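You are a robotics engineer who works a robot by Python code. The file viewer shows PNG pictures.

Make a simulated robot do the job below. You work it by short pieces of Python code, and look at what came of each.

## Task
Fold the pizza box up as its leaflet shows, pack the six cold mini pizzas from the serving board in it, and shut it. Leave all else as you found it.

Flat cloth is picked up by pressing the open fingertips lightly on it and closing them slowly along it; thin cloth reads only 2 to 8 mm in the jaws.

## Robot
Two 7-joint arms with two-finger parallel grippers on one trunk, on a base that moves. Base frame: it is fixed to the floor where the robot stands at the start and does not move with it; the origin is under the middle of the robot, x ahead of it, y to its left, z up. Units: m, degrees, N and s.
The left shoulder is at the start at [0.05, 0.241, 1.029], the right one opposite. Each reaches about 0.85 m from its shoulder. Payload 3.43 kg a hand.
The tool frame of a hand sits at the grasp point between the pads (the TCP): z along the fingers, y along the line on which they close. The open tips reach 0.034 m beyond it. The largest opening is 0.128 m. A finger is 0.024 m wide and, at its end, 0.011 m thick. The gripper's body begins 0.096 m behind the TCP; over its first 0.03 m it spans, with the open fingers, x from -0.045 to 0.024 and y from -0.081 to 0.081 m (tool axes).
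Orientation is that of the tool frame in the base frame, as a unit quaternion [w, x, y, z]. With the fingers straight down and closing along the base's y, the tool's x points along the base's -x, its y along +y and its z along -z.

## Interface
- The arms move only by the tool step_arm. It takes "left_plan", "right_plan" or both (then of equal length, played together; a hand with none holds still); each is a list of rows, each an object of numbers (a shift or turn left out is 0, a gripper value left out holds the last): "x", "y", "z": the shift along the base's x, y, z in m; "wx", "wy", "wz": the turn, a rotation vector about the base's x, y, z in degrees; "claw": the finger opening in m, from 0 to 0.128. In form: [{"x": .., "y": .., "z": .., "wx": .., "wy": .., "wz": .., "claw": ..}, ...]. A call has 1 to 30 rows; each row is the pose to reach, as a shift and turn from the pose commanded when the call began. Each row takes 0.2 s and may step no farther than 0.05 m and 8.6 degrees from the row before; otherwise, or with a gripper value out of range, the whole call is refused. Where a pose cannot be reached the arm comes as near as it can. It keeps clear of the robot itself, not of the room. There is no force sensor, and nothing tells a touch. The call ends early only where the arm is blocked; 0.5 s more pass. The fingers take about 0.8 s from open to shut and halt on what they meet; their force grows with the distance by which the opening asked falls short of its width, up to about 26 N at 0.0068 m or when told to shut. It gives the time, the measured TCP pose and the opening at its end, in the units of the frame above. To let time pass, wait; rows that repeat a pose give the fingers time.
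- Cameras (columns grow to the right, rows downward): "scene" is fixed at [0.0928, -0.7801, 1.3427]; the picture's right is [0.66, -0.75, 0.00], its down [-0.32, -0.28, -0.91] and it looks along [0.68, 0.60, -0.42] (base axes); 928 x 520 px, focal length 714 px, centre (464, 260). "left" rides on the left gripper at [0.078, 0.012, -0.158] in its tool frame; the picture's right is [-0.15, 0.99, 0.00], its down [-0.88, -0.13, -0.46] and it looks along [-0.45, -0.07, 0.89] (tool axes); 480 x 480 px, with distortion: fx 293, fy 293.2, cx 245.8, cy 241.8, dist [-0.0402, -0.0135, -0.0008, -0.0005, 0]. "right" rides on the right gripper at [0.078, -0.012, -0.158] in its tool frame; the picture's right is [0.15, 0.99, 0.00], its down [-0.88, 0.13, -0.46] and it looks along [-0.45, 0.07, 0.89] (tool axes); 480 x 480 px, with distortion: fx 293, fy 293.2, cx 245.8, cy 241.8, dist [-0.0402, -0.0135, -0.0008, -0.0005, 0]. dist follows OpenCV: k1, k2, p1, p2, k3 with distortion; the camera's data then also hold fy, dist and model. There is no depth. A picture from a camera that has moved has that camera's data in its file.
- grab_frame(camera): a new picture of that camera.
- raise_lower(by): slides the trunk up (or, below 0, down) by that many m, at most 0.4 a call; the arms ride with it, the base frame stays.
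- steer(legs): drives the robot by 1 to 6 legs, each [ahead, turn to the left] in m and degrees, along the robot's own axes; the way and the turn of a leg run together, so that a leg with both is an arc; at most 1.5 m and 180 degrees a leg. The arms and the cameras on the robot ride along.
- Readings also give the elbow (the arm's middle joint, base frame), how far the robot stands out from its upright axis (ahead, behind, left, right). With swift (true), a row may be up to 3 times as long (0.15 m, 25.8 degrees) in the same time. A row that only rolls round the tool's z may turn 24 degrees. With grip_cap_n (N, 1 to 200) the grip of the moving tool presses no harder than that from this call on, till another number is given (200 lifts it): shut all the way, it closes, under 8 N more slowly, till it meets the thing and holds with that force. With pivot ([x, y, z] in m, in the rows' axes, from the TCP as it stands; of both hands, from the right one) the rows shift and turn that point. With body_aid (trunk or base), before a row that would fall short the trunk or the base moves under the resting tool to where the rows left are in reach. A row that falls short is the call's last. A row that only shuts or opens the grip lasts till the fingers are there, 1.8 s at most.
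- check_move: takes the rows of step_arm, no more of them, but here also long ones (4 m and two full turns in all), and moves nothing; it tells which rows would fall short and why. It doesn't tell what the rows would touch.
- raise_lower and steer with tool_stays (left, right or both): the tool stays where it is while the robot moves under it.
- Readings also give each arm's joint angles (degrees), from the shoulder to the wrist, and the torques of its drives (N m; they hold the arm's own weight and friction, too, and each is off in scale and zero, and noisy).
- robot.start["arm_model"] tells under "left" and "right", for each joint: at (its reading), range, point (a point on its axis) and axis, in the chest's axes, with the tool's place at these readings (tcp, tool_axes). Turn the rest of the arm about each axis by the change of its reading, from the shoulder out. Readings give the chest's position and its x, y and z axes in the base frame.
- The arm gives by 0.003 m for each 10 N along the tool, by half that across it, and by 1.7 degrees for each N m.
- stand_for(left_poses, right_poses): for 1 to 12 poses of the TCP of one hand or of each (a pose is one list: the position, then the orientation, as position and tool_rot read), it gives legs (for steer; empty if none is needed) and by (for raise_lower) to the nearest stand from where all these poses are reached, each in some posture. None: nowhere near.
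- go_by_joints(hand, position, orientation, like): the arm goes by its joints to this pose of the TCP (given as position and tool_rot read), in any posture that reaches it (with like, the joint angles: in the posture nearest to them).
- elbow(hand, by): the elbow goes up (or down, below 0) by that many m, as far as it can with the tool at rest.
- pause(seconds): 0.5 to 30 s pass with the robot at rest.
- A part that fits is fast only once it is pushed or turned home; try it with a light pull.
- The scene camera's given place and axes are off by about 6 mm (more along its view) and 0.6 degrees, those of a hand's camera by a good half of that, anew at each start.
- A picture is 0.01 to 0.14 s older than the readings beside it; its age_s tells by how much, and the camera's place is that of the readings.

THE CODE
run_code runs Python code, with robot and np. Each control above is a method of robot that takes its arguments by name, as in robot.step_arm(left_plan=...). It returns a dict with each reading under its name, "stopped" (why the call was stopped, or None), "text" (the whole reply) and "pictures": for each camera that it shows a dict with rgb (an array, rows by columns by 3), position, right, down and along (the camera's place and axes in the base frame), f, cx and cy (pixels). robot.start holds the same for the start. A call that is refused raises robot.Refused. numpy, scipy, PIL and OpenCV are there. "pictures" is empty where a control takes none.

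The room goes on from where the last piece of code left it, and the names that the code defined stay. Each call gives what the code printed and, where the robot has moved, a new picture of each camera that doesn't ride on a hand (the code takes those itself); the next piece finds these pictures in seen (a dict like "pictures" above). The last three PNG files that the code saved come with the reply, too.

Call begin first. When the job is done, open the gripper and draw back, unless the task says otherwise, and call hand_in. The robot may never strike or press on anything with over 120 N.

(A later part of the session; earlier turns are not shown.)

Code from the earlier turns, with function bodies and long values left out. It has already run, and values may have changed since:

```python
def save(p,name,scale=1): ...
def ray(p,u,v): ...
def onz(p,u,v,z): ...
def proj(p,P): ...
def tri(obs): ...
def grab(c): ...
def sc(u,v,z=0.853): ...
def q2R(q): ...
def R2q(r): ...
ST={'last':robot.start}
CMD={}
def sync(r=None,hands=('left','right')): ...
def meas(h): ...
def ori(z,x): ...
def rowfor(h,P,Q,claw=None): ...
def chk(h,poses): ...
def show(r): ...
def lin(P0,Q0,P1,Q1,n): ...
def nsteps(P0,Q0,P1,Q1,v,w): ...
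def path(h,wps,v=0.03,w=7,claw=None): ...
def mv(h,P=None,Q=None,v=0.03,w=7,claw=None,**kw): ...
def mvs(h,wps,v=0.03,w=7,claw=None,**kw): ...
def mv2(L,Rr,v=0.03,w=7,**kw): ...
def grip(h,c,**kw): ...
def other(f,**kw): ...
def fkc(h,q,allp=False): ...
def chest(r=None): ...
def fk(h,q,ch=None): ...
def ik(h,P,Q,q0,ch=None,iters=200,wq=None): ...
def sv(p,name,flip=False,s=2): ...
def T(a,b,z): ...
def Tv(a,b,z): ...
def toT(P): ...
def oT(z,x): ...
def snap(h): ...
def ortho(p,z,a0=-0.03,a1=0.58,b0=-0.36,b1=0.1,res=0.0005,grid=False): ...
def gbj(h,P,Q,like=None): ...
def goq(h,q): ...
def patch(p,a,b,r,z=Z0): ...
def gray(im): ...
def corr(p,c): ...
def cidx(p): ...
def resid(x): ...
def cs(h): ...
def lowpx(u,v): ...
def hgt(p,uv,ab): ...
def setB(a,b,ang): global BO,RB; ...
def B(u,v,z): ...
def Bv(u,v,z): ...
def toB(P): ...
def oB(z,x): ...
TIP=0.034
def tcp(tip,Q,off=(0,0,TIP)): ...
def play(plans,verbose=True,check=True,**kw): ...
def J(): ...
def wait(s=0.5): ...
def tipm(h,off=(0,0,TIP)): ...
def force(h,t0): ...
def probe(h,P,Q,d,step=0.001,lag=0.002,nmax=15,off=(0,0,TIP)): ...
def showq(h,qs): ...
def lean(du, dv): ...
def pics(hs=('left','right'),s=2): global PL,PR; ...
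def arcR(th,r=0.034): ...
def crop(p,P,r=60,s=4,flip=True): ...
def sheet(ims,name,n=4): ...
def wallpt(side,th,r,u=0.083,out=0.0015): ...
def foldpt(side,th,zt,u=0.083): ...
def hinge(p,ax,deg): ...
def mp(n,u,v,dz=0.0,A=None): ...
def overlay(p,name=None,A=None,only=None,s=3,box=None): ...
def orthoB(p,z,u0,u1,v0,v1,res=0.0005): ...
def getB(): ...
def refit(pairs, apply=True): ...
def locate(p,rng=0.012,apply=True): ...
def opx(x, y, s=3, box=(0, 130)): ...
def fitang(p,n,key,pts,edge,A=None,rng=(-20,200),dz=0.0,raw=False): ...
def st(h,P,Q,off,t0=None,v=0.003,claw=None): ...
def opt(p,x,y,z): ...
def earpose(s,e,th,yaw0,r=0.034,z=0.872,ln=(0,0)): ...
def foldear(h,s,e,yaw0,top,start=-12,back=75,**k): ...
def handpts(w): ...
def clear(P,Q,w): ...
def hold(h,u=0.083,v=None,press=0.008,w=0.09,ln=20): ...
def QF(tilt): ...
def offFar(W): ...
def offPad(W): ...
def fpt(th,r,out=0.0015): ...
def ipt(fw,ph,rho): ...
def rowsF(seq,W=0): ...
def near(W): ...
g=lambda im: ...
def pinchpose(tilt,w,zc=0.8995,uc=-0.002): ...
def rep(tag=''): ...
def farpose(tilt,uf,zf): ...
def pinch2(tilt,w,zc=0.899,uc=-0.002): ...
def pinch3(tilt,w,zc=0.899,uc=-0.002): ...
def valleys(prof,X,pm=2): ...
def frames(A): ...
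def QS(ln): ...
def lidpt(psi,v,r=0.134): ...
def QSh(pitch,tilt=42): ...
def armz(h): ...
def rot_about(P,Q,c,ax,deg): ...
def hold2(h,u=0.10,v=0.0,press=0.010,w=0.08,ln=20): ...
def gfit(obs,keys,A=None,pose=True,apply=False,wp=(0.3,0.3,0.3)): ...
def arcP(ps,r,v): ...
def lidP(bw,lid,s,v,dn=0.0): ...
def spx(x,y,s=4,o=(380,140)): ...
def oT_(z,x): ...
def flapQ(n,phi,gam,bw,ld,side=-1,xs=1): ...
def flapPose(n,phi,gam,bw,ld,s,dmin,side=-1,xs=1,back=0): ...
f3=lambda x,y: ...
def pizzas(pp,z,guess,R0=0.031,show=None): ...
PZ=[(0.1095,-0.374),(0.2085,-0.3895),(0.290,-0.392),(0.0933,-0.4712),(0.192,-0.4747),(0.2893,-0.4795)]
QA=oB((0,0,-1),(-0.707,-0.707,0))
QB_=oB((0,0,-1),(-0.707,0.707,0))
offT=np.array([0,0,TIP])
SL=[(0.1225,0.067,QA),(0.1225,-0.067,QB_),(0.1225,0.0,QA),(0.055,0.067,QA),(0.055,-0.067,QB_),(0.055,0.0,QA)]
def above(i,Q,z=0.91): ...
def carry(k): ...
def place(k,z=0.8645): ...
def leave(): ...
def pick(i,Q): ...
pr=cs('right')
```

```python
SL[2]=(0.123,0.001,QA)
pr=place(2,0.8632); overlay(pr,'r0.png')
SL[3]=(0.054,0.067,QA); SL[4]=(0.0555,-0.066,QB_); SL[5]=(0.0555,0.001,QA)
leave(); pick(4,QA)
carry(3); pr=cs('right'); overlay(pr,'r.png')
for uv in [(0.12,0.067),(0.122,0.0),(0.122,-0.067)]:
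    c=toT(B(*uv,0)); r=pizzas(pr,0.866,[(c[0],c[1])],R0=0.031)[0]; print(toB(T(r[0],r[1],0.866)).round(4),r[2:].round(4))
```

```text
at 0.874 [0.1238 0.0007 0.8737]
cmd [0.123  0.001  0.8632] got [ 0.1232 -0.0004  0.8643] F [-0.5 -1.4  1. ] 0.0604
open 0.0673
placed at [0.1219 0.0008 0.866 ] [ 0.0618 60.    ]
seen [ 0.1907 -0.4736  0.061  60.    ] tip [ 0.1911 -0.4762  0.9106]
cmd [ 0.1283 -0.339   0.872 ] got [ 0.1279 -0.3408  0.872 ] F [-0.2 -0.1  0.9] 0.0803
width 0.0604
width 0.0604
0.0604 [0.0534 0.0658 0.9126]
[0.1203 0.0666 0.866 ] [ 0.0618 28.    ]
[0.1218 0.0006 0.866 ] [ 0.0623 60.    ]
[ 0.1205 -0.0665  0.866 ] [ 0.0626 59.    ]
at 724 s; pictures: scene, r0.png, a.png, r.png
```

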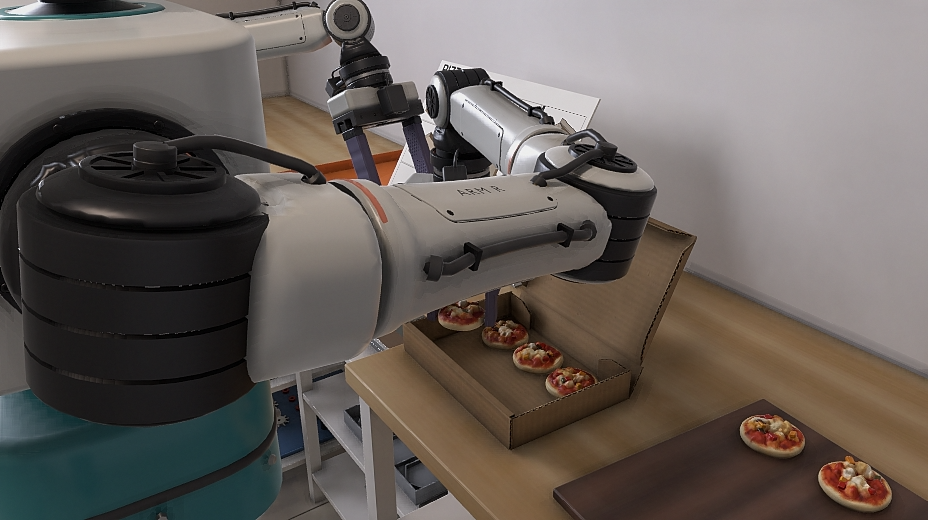

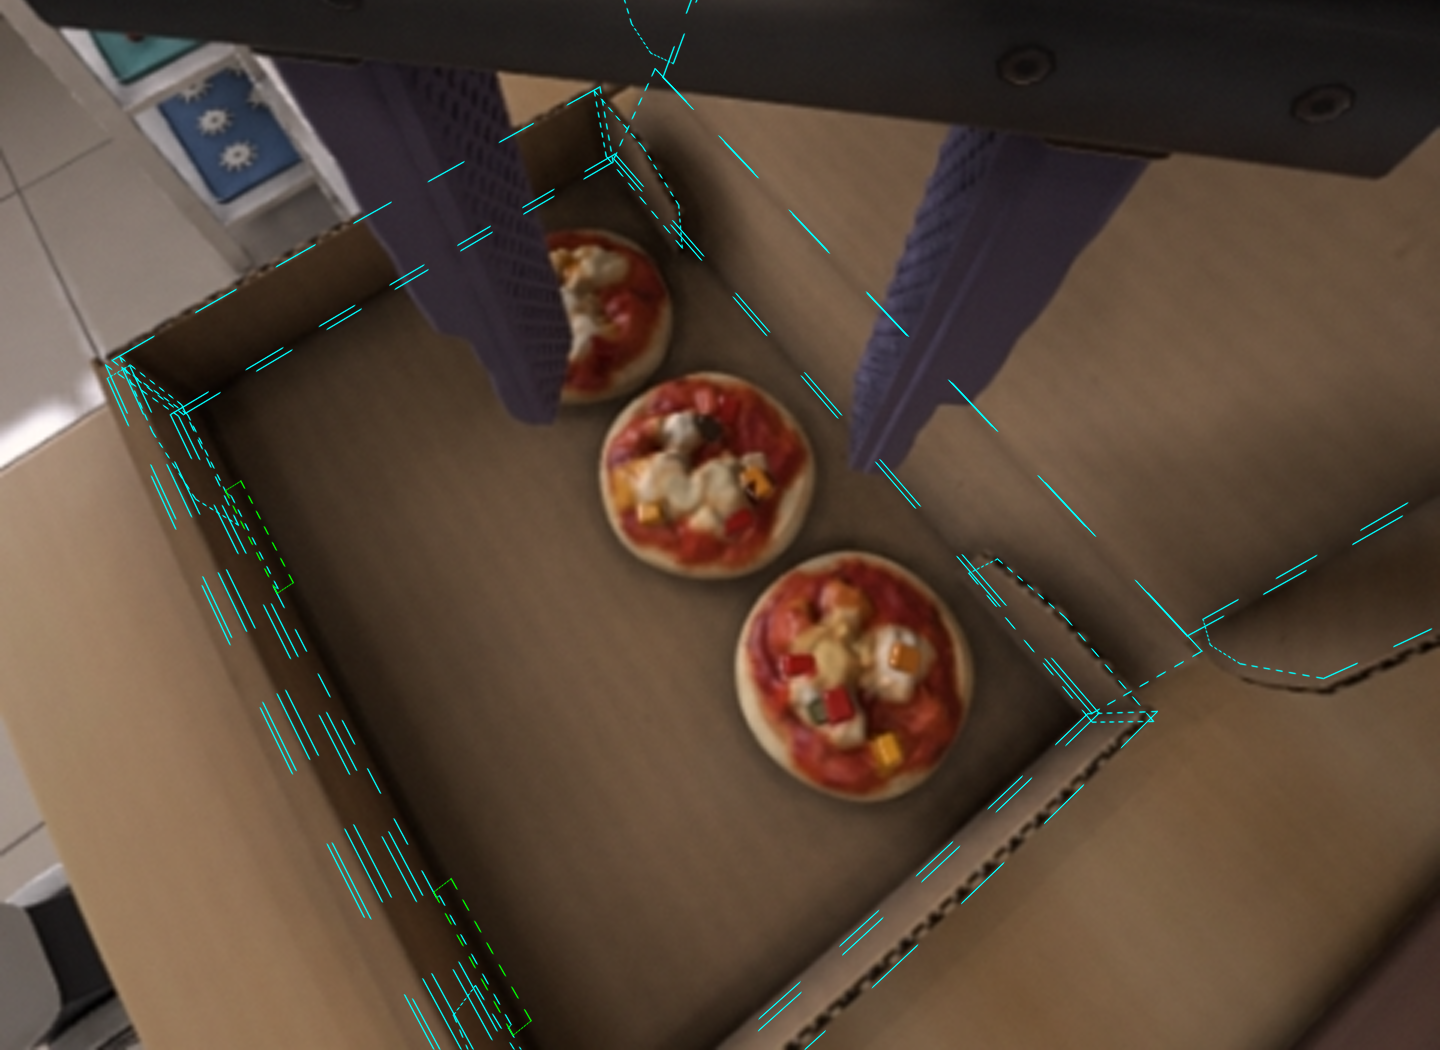

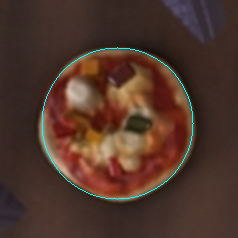

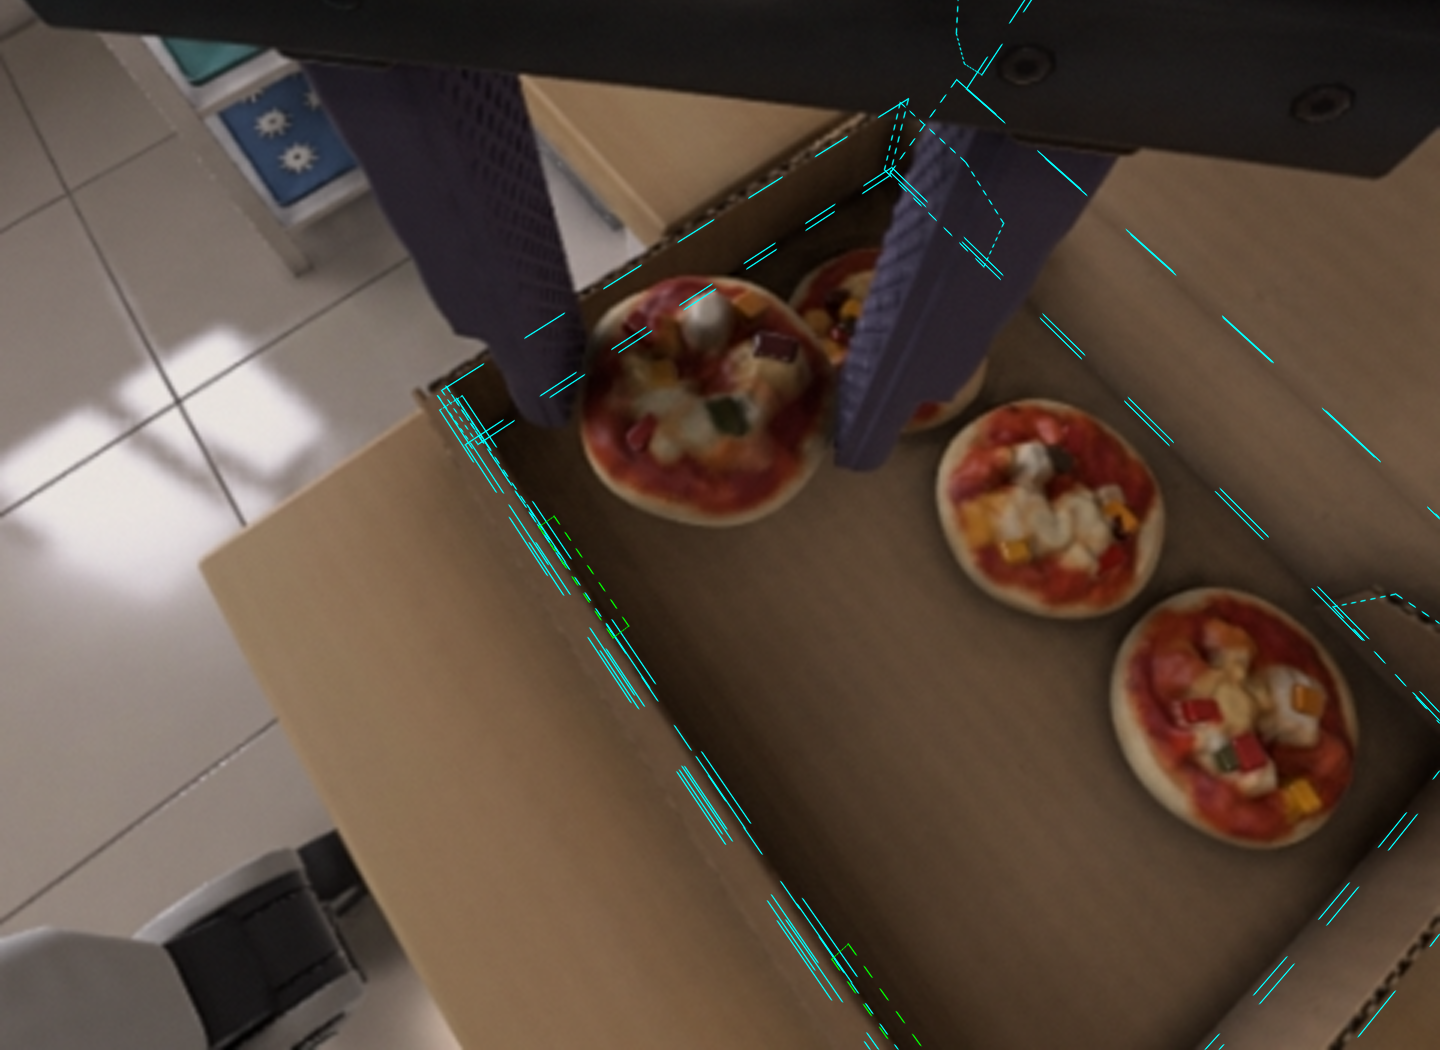

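```python
SL[3]=(0.0545,0.067,QA)
pr=place(3,0.8632); overlay(pr,'r0.png')
leave(); pick(2,QB_)
carry(4); pr=cs('right'); overlay(pr,'r.png')
for uv in [(0.054,0.067),(0.12,0.067),(0.122,0.0),(0.122,-0.067)]:
    c=toT(B(*uv,0)); r=pizzas(pr,0.866,[(c[0],c[1])],R0=0.031)[0]; print(toB(T(r[0],r[1],0.866)).round(4),r[2:].round(4))
```

```text
at 0.874 [0.0542 0.0672 0.8748]
cmd [0.0545 0.067  0.8632] got [0.0549 0.0653 0.8635] F [ 0.2 -0.8 -0.2] 0.0604
open 0.0671
placed at [0.0529 0.0682 0.866 ] [ 0.0611 60.    ]
seen [ 0.2906 -0.3929  0.0619 60.    ] tip [ 0.2886 -0.3939  0.9099]
cmd [ 0.2258 -0.2554  0.872 ] got [ 0.2255 -0.2561  0.8718] F [-0.3 -0.2 -0. ] 0.0804
width 0.0592
width 0.0592
0.0592 [ 0.0537 -0.0679  0.9111]
[0.0558 0.0673 0.866 ] [ 0.0608 60.    ]
[0.1219 0.0665 0.866 ] [ 0.0615 60.    ]
[0.1245 0.0006 0.866 ] [ 0.0622 60.    ]
[ 0.1167 -0.0652  0.866 ] [ 0.0617 33.    ]
at 745 s; pictures: scene, r0.png, a.png, r.png
```

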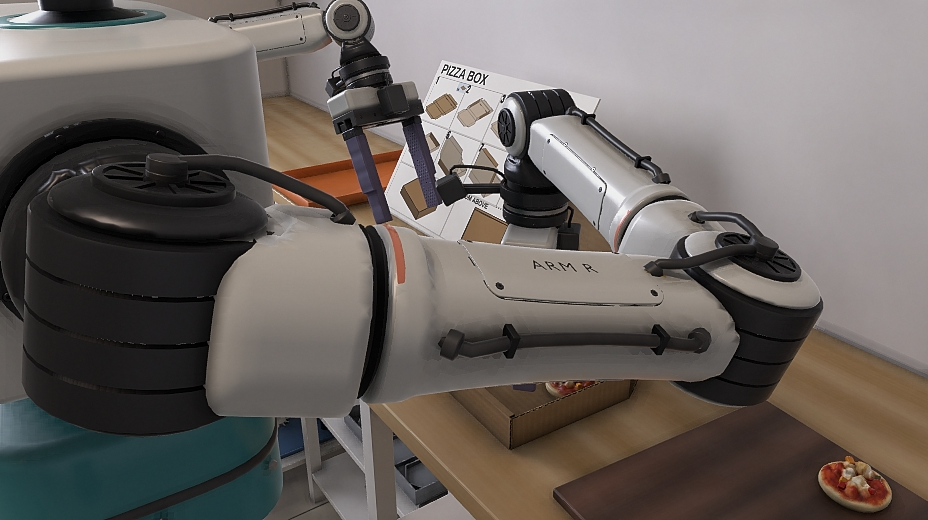

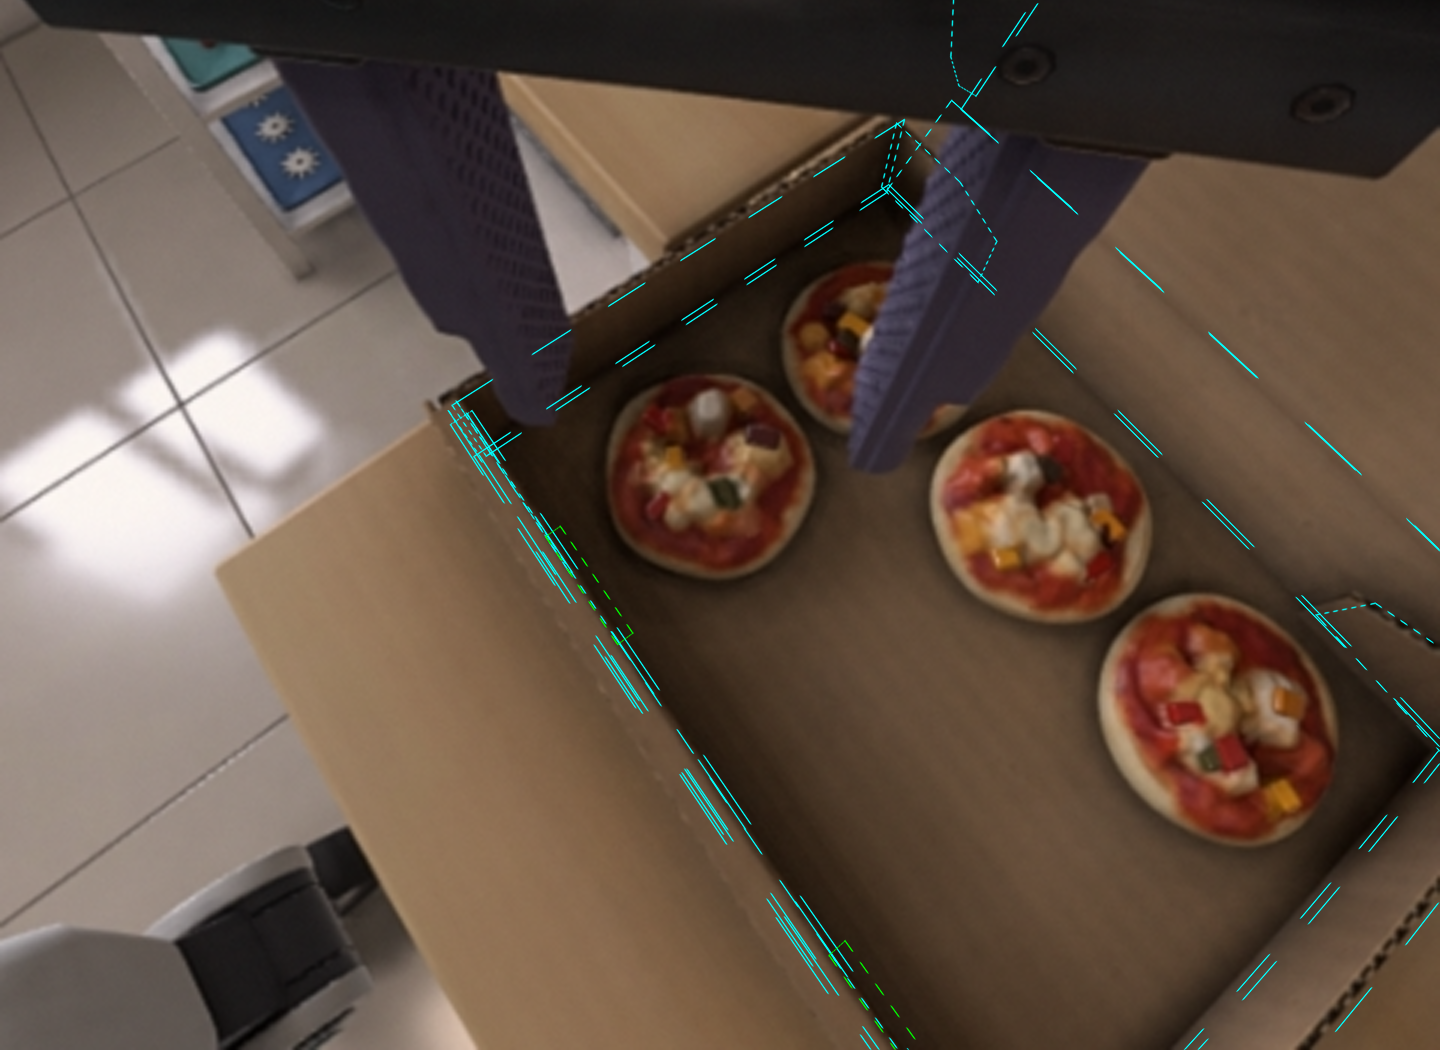

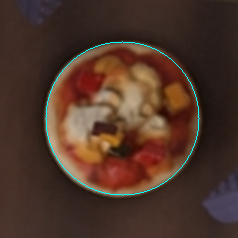

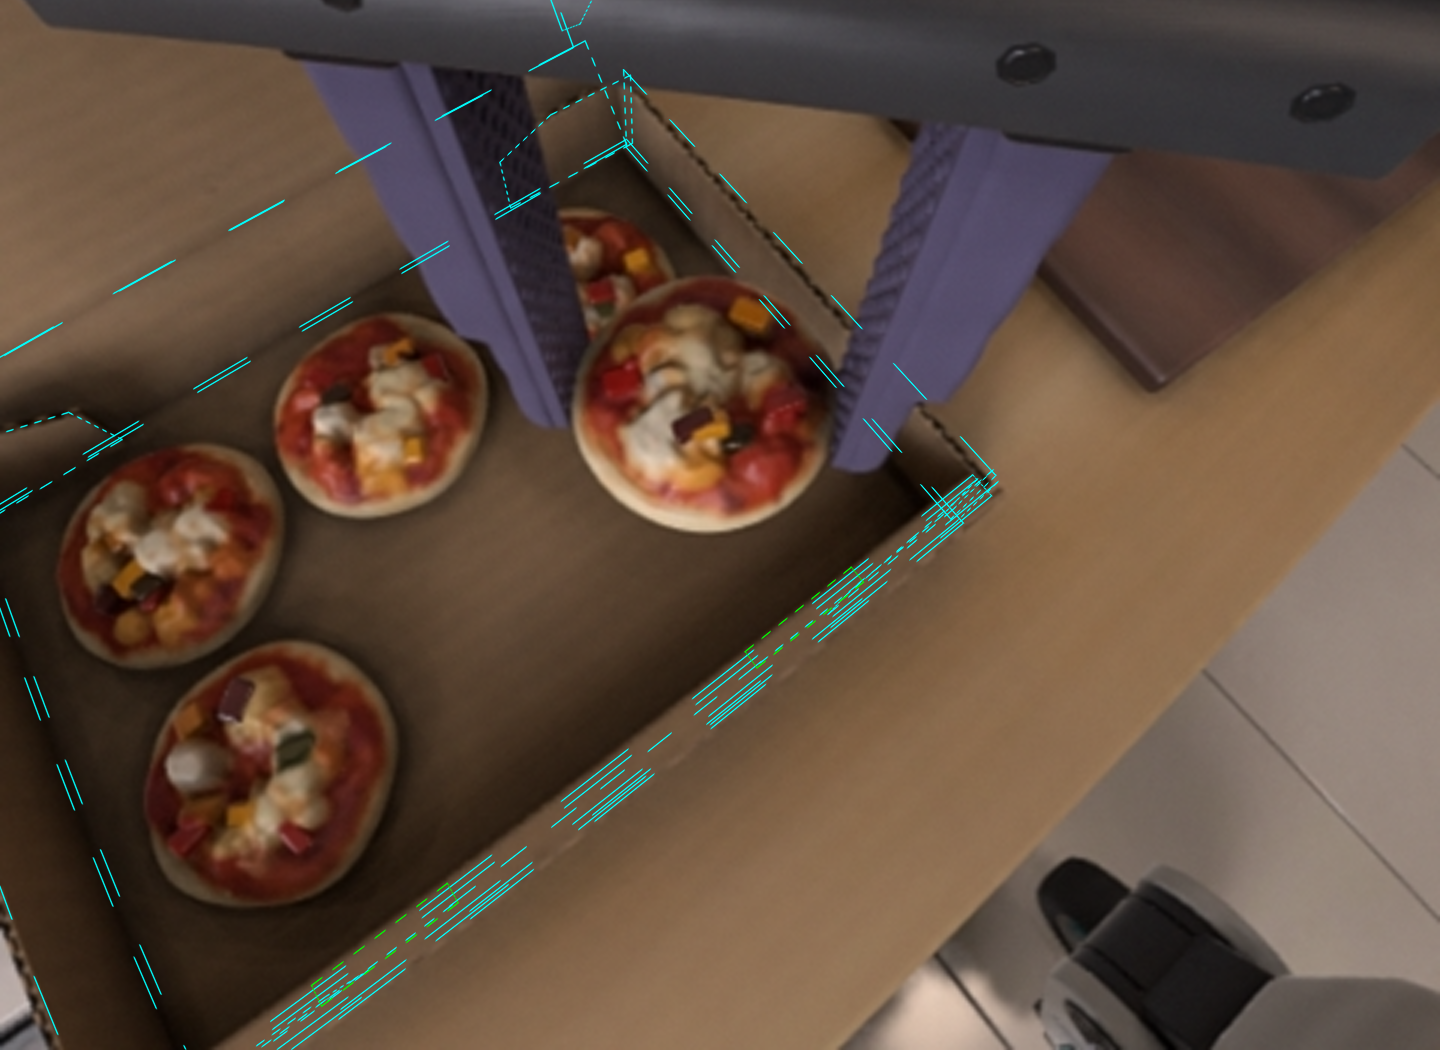

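```python
SL[4]=(0.0555,-0.0655,QB_)
pr=place(4,0.8632); overlay(pr,'r0.png')
leave(); pick(5,QA)
carry(5); pr=cs('right'); overlay(pr,'r.png')
for uv in [(0.054,-0.066),(0.122,-0.067)]:
    c=toT(B(*uv,0)); r=pizzas(pr,0.866,[(c[0],c[1])],R0=0.031)[0]; print(toB(T(r[0],r[1],0.866)).round(4),r[2:].round(4))
```

```text
at 0.874 [ 0.0544 -0.0665  0.8744]
cmd [ 0.0555 -0.0655  0.8632] got [ 0.0551 -0.0674  0.8647] F [-0.4 -0.3  0.4] 0.0592
open 0.0661
placed at [ 0.056  -0.0662  0.866 ] [ 0.0619 60.    ]
seen [ 0.288  -0.4784  0.0621 60.    ] tip [ 0.289  -0.4803  0.9099]
cmd [ 0.2257 -0.341   0.872 ] got [ 0.2255 -0.342   0.8744] F [-0.6 -0.6  0.6] 0.08
width 0.0599
width 0.0599
0.0599 [0.0541 0.0009 0.9117]
[ 0.0548 -0.0648  0.866 ] [ 0.0618 60.    ]
[ 0.1226 -0.0662  0.866 ] [ 0.0624 60.    ]
at 768 s; pictures: scene, r0.png, a.png, r.png
```

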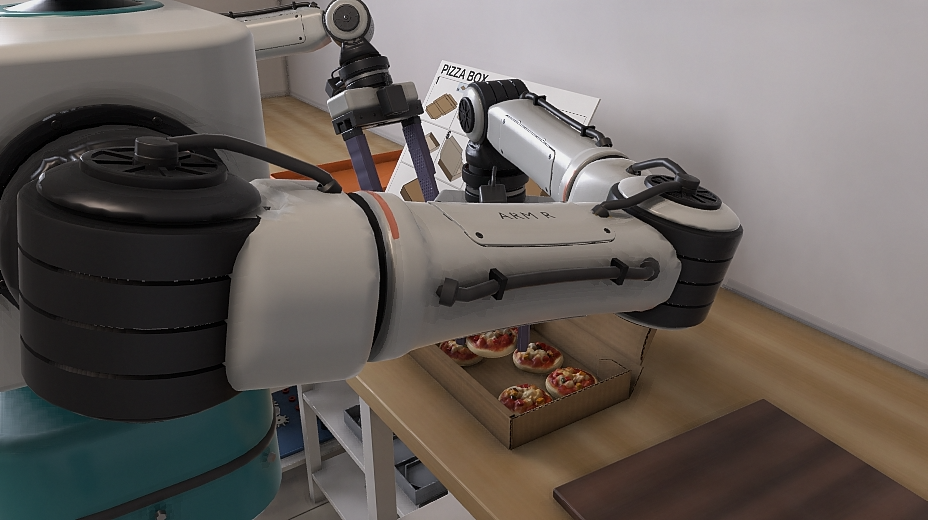

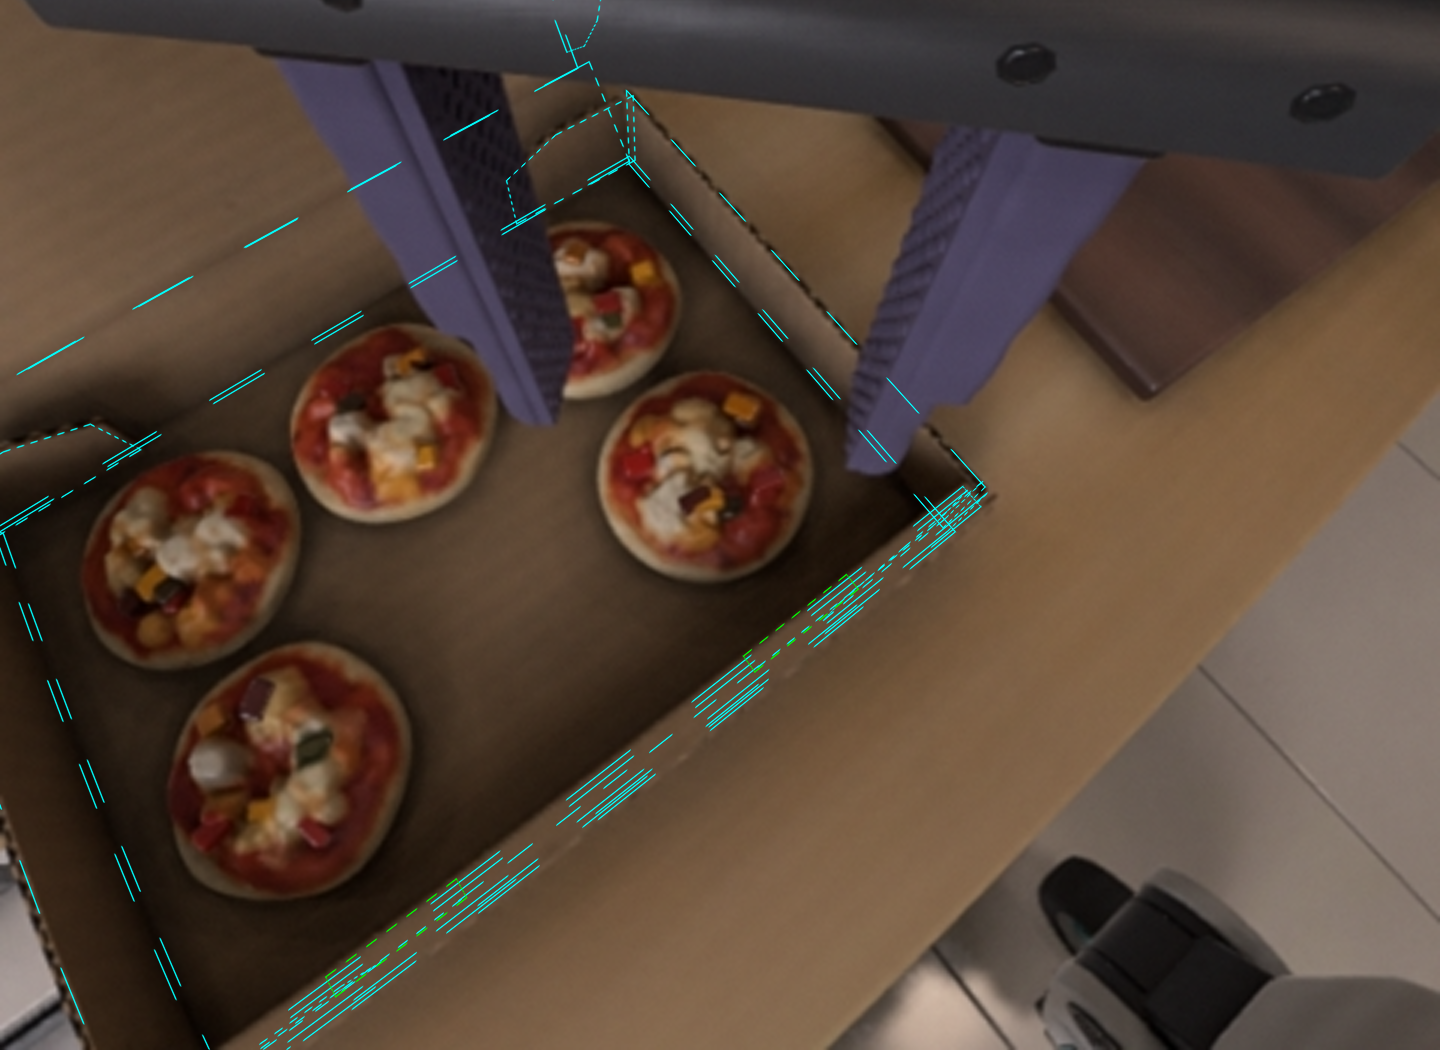

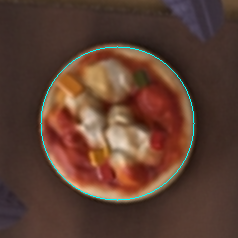

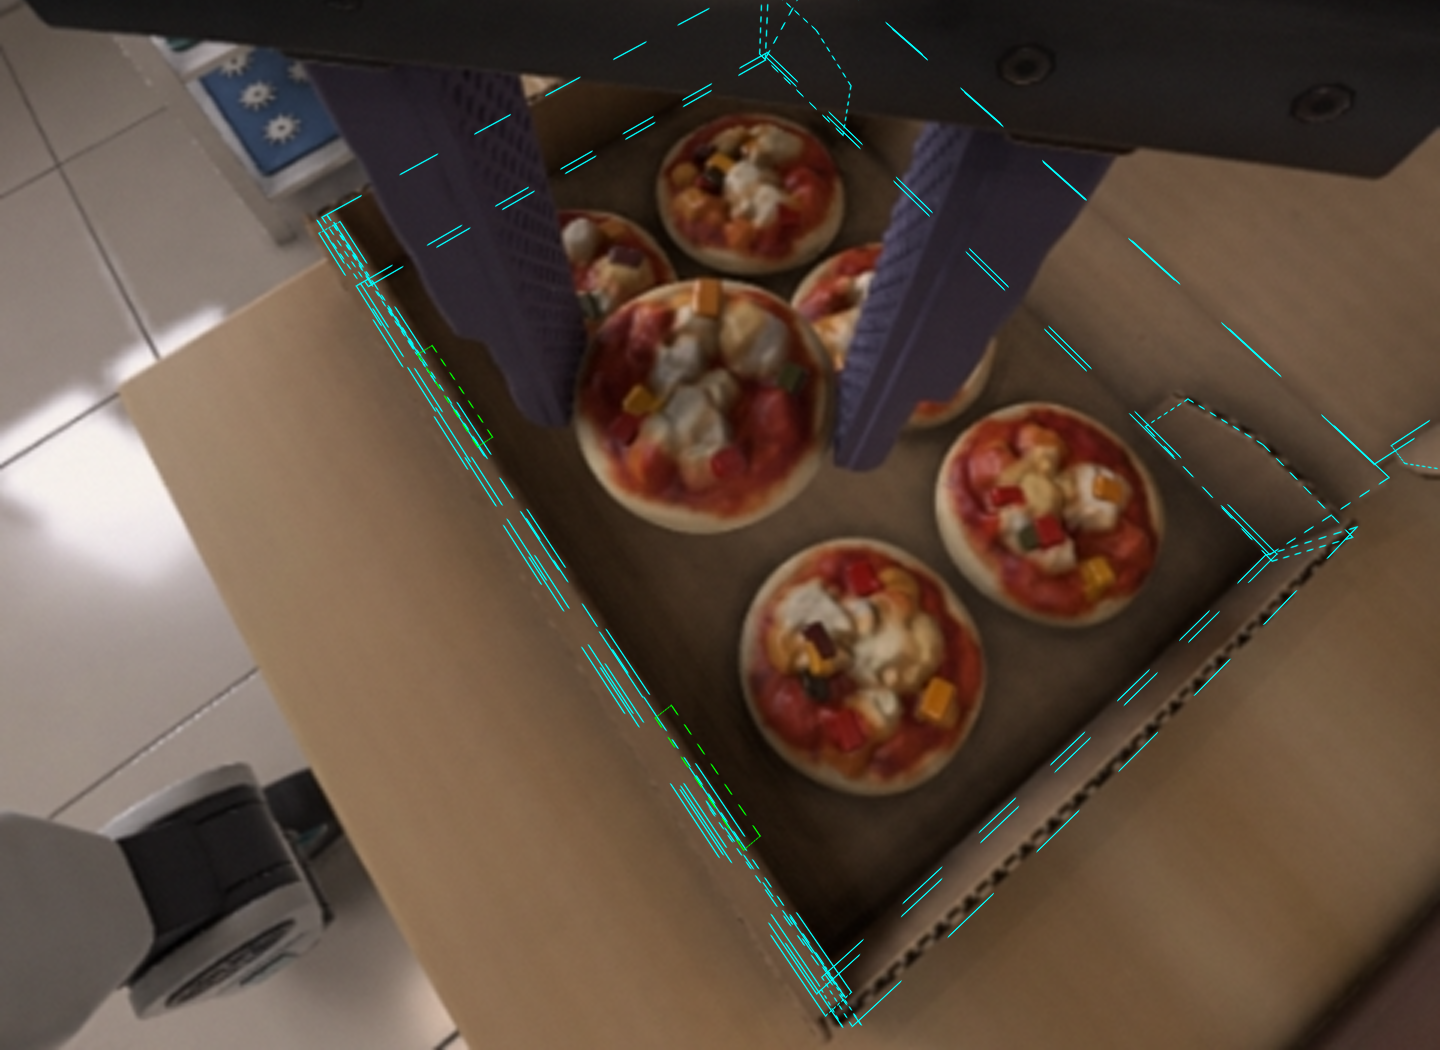

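```python
SL[5]=(0.0565,0.002,QA)
pr=place(5,0.864)
Qv=oB(lean(12,0),(-1,0,0))
mvs('right',[(tcp(B(0.056,0.0,0.95),QA,offT),QA),(B(0.07,-0.03,1.01),Qv)],v=0.025,claw=0.12,verbose=False)
pr=cs('right'); overlay(pr,'r.png'); pl=cs('left'); overlay(pl,'l.png')
for u,v,_ in SL:
    c=toT(B(u,v,0)); r=pizzas(pr,0.866,[(c[0],c[1])],R0=0.031)[0]; print(toB(T(r[0],r[1],0.866)).round(4),r[2:].round(4))
```

```text
at 0.874 [0.0548 0.0026 0.8738]
cmd [0.0565 0.002  0.864 ] got [0.0567 0.0006 0.8643] F [-0.  -0.8  0.6] 0.0599
open 0.067
placed at [0.0551 0.0021 0.866 ] [ 0.0614 60.    ]
[0.1208 0.066  0.866 ] [ 0.0616 51.    ]
[ 0.1222 -0.0664  0.866 ] [ 0.0623 58.    ]
[0.1234 0.0003 0.866 ] [ 0.0621 57.    ]
[0.0545 0.0668 0.866 ] [ 0.0613 60.    ]
[ 0.0547 -0.0649  0.866 ] [ 0.0616 60.    ]
[0.056  0.0012 0.866 ] [ 0.0616 60.    ]
at 775 s; pictures: scene, r.png, l.png
```

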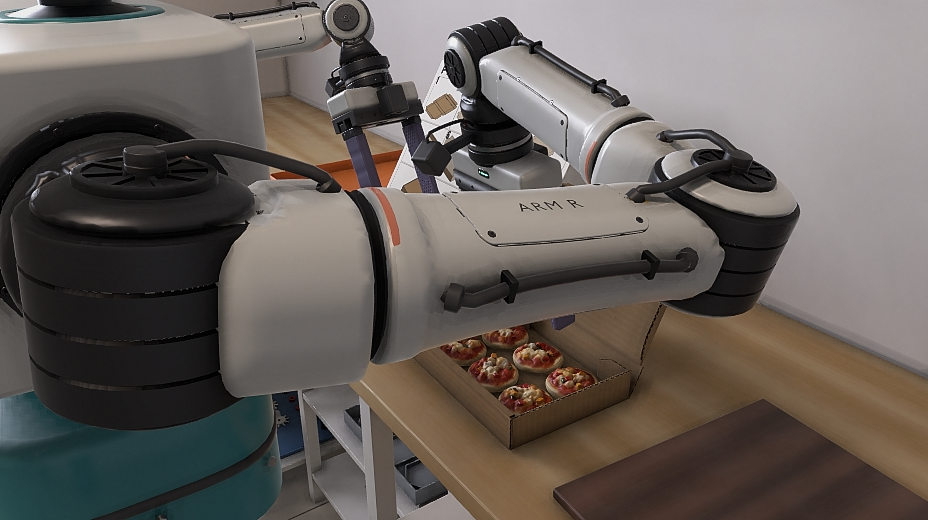

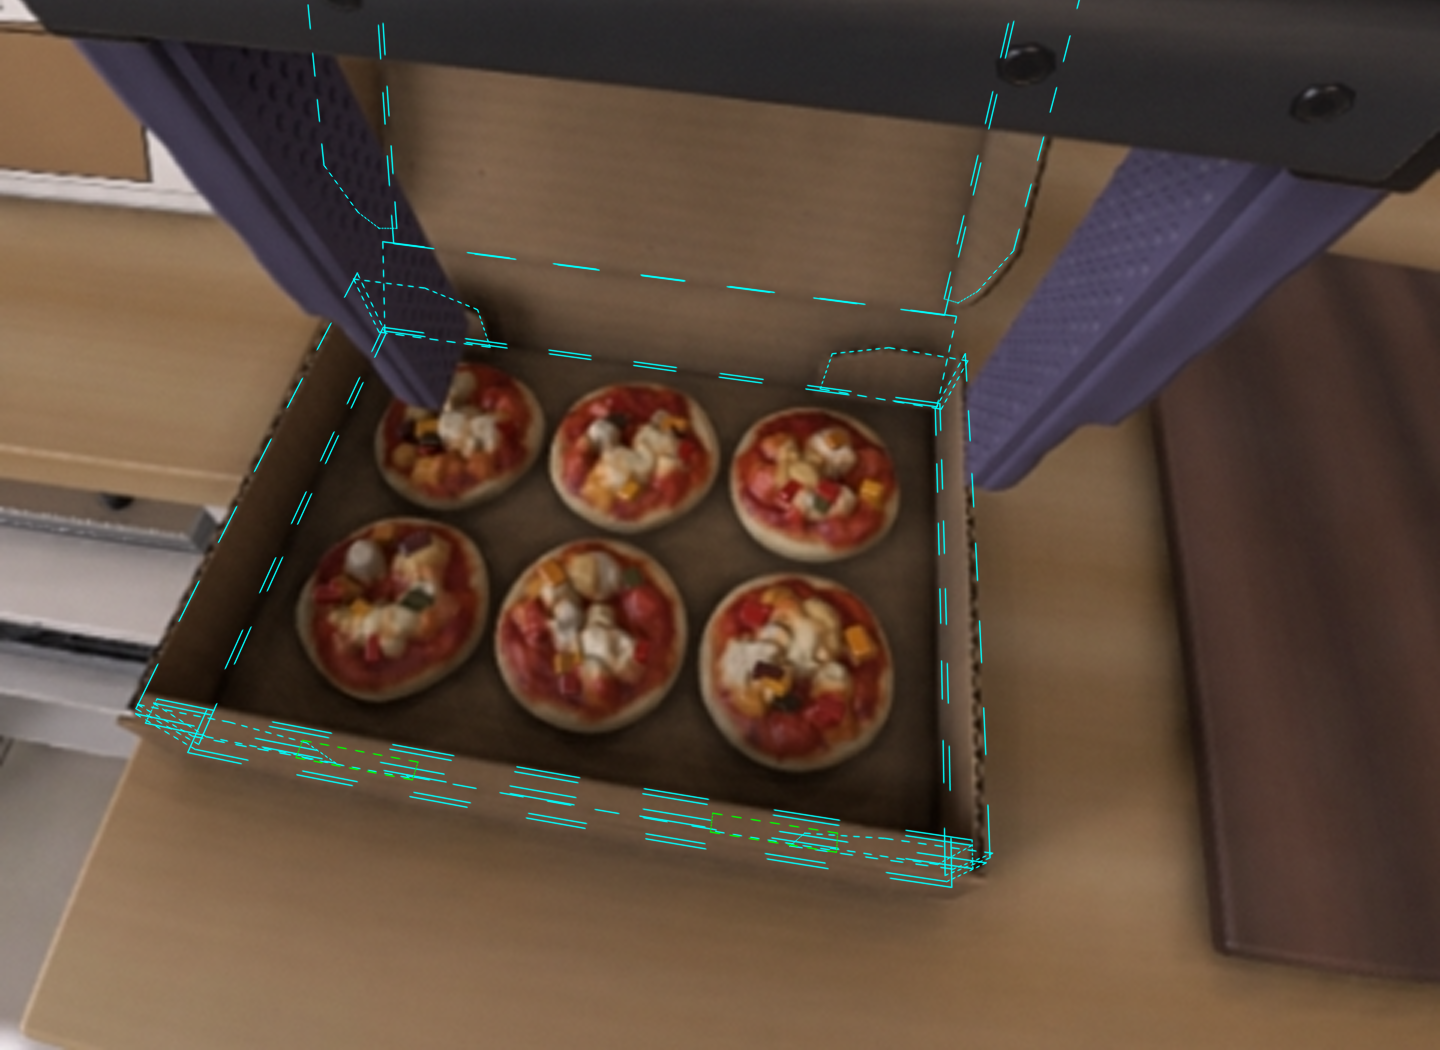

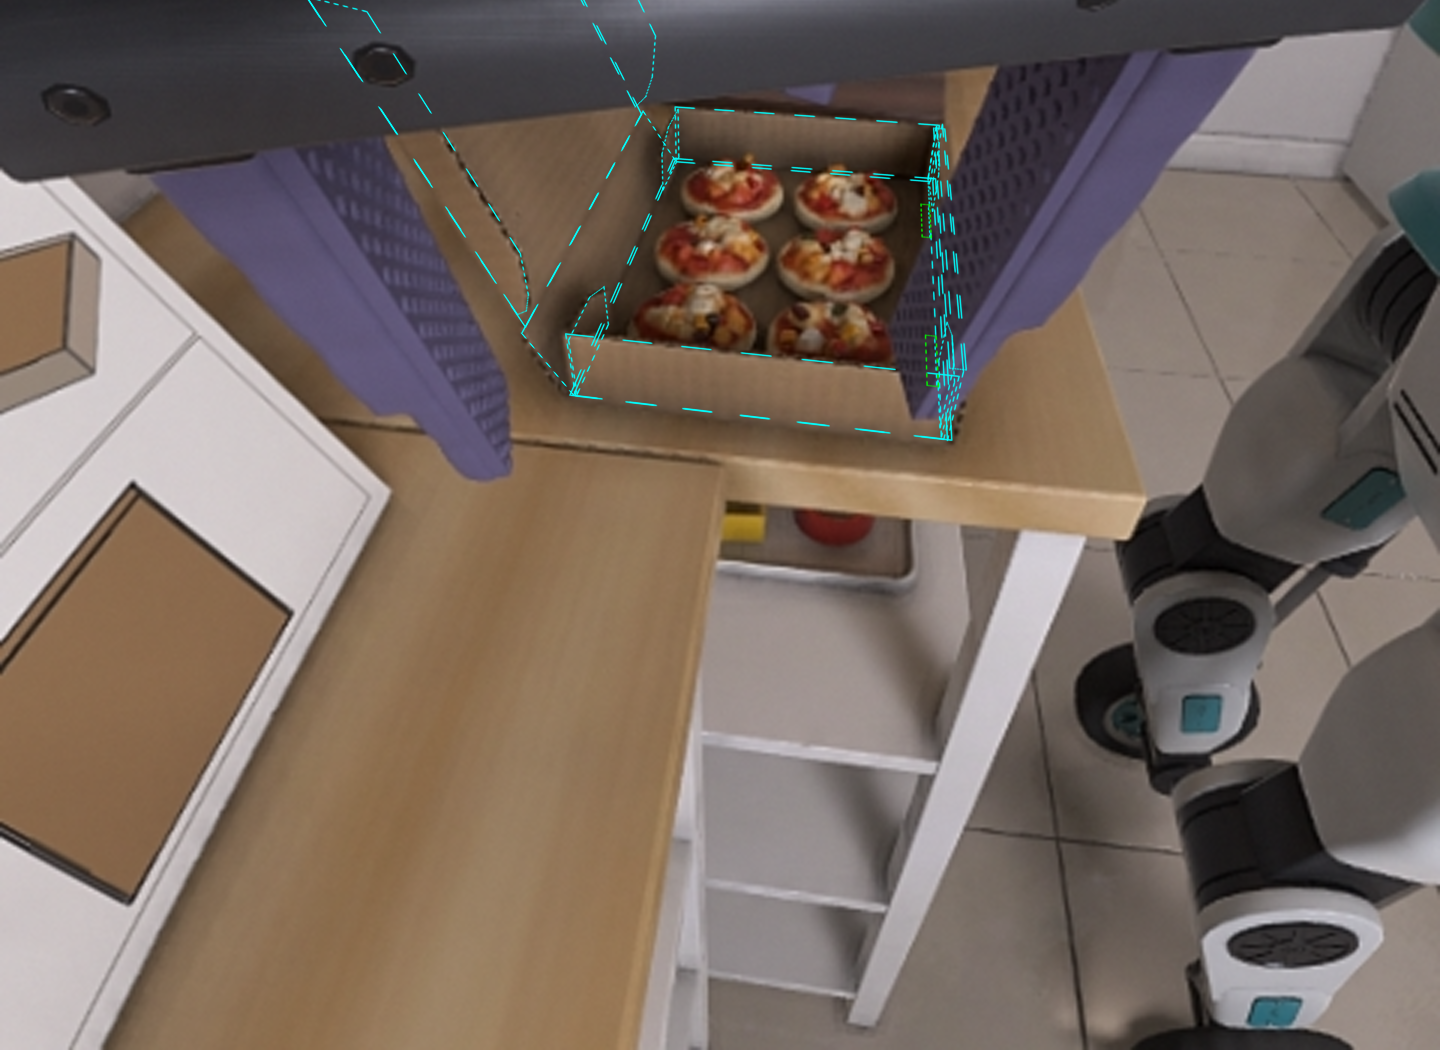

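```python
WV=0.036
def Vpose(side,al,bw,tau,p_,s=0.13,vt=0.0845,lift=0.0,w=WV):
    pp,t=np.radians(p_),np.radians(tau); m=np.array([np.sin(pp),0,np.cos(pp)])
    Q=oB(-m*np.cos(t)+np.array([0,-side*np.sin(t),0]),(-np.cos(pp),0,np.sin(pp)))
    c=lidP(bw,180-al-bw,s,side*vt,-0.0015-lift)
    return tcp(c,Q,(0.0115,-side*w/2,TIP)),Q
for h,side in (('right',-1),('left',1)):
    q=ST['last'][h+'_joint angles']
    L=[(90,72,40,0),(80,78,25,5),(70,83,15,12)] if side<0 else []
    for al,bw,tau,p_ in L+[(55,88,15,20),(55,88,45,20),(35,88,45,5),(18,86,45,-5),(18,86,5,-5),(0,90,5,-8)]:
        P,Q=Vpose(side,al,bw,tau,p_); q,e=ik(h,P,Q,q); print(h,al,tau,toB(P).round(3),q.round(0),round(e,4),float(clear(P,Q,WV)['leaf']))
# right hand out of the way, then left hand to the wall
mv('right',B(0.10,-0.17,1.07),oB(lean(0,35),(-1,0,0)),v=0.025,claw=WV,grip_cap_n=200,verbose=False)
Qw=oB(lean(30,0),(-1,0,0))
mvs('left',[(tcp(B(0.055,0.14,0.96),Qw,offT),Qw),(tcp(B(0.06,0.1155,0.915),Qw,offT),Qw)],v=0.02,w=6,claw=0.013); J()
pl=cs('left'); overlay(pl,'l.png')
```

```text
right 90 40 [ 0.191 -0.12   1.042] [ 72.  29. -56.  72.  98. -83.  39.] 0.0001 0.252
right 80 25 [ 0.166 -0.115  1.049] [ 80.  24. -63.  72.  95. -94.  49.] 0.0 0.249
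right 70 15 [ 0.145 -0.111  1.047] [  84.   18.  -67.   66.   95. -103.   52.] 0.0001 0.228
right 55 15 [ 0.114 -0.111  1.029] [  81.   18.  -67.   67.   99. -106.   55.] 0.0 0.228
right 55 45 [ 0.109 -0.121  1.014] [ 63.  34. -54.  80. 109. -87.  50.] 0.0001 0.25
right 35 45 [ 0.074 -0.121  0.986] [ 55.  43. -53. 101. 100. -73.  49.] 0.0 0.249
right 18 45 [ 0.056 -0.121  0.953] [ 47.  49. -54. 111.  91. -63.  46.] 0.0001 0.249
right 18 5 [ 0.054 -0.105  0.974] [ 73.  26. -71. 107.  74. -99.  77.] 0.0 0.225
right 0 5 [ 0.043 -0.105  0.935] [ 68.  27. -75. 112.  67. -95.  79.] 0.0 0.221
left 55 15 [0.114 0.111 1.029] [  87.   31.  -79.   70.  109. -104.   45.] 0.0 0.14
left 55 45 [0.109 0.121 1.014] [ 72.  46. -68.  76. 123. -88.  36.] 0.0001 0.126
left 35 45 [0.074 0.121 0.986] [ 64.  58. -66.  97. 117. -71.  31.] 0.0 0.147
left 18 45 [0.056 0.121 0.953] [ 57.  64. -67. 107. 112. -58.  26.] 0.0001 0.152
left 18 5 [0.054 0.105 0.974] [ 80.  44. -78. 113.  82. -90.  67.] 0.0001 0.169
left 0 5 [0.043 0.105 0.935] [ 75.  46. -82. 118.  74. -85.  70.] 0.0 0.158
t=780.6 | l [ 0.6697 -0.2254  0.9443] w=0.0134 err=[-1.3 -1.4 -0.1] 0.1deg | r [ 0.6438 -0.5142  1.0716] w=0.0356 err=[-1.4 -0.2  1.6] 0.3deg
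L [67.5, 48.5, -81.6, 134.9, 43.6, -90.8, 82.7] R [69.7, 44.4, -52.3, 99.1, 100.8, -87.4, 52.3]
at 781 s; pictures: scene, l.png
```

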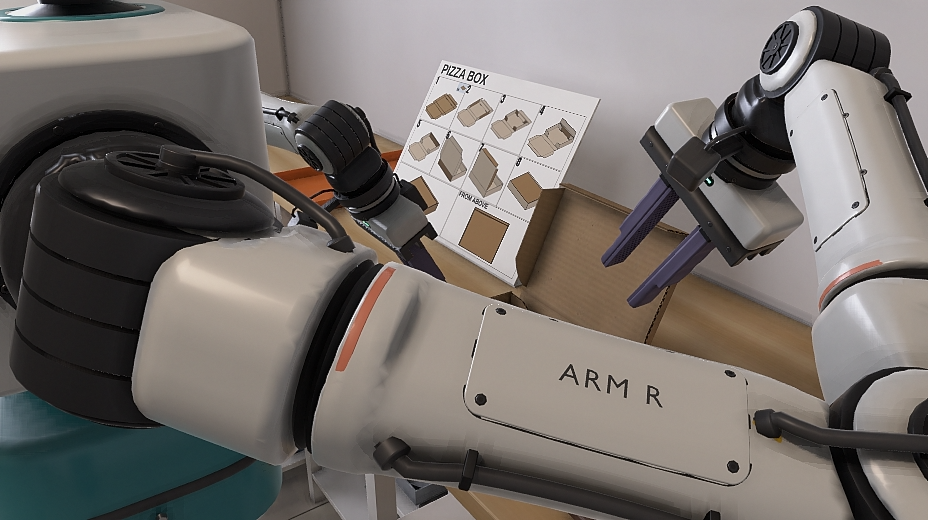

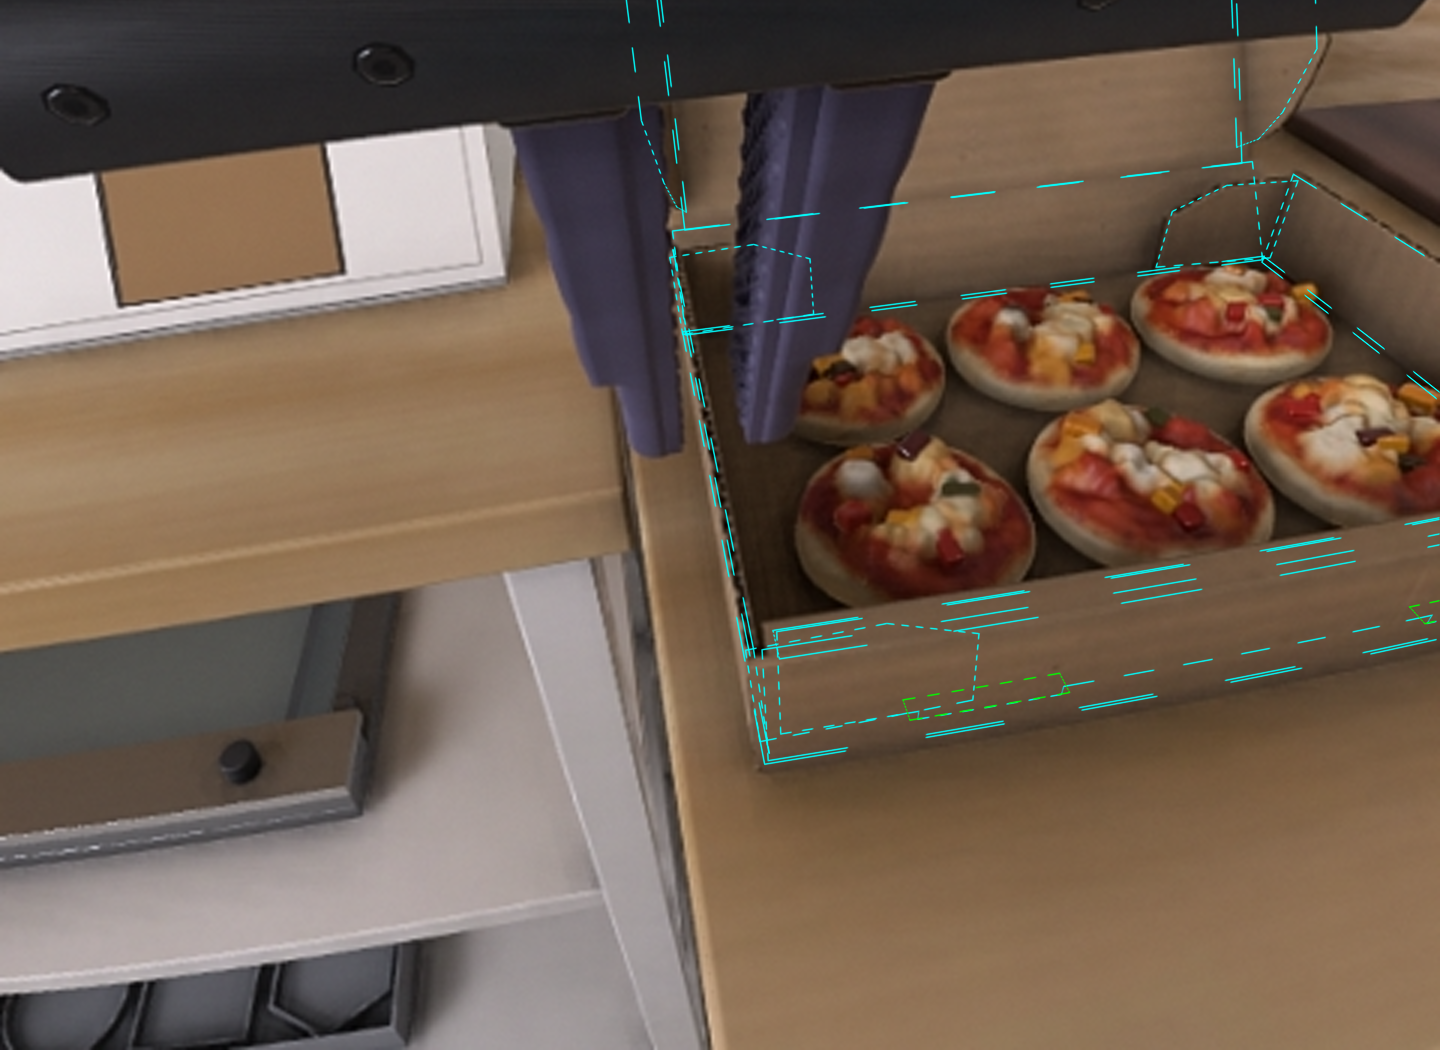

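```python
mv('left',tcp(B(0.06,0.1158,0.8845),Qw,offT),Qw,v=0.006,verbose=False); print(toB(tipm('left')))
grip('left',0.0); t0L=np.array(ST['last']['left_joint torques'])
st('left',B(0.06,0.1158,0.8825),Qw,offT,t0L)
# right: behind the lid
Qs=oB((0,np.sin(np.radians(40)),-np.cos(np.radians(40))),(-1,0,0)); offU=np.array([0.0115,WV/2,TIP])
top=toB(lidP(59,7,0.156,0,-0.0015)); print('lid top edge',top)
W1=tcp(B(0.16,-0.165,1.03),Qs,offU); W2=tcp(B(top[0]+0.012,-0.15,1.02),Qs,offU); W3=tcp(B(top[0]+0.012,-0.0845,top[2]-0.018),Qs,offU)
print(chk('right',[(W1,Qs),(W2,Qs),(W3,Qs)]))
mvs('right',[(W1,Qs),(W2,Qs)],v=0.02); pr=cs('right'); overlay(pr,'r0.png')
mv('right',W3,Qs,v=0.012); J(); pr=cs('right'); overlay(pr,'r.png'); pl=cs('left'); overlay(pl,'l.png')
```

```text
[0.059 0.116 0.885]
t=783.1 | l [ 0.67   -0.2233  0.9145] w=0.0020 err=[-1.1  0.4  0.6] 0.3deg | r [ 0.6437 -0.5142  1.0715] w=0.0356 err=[-1.5 -0.2  1.5] 0.3deg
cmd [0.06   0.1158 0.8825] got [0.0588 0.1157 0.8851] F [-1.7  2.2  4.8] 0.002
lid top edge [ 0.2505 -0.      1.036 ]
every row is in reach
t=786.3 | l [ 0.6701 -0.2234  0.9145] w=0.0020 err=[-1.   0.3  2.6] 0.1deg | r [ 0.8063 -0.5793  1.0359] w=0.0356 err=[-1.4 -1.3  1.4] 0.2deg
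t=788.0 | l [ 0.6701 -0.2234  0.9145] w=0.0020 err=[-1.   0.3  2.6] 0.1deg | r [ 0.8241 -0.5154  1.0329] w=0.0356 err=[-2.1 -0.2  0.4] 0.3deg
L [63.7, 48.6, -84.1, 133.1, 38.1, -87.6, 82.9] R [80.4, 12.0, -53.6, 33.6, 93.8, -87.3, 18.8]
at 788 s; pictures: scene, r0.png, r.png, l.png
```

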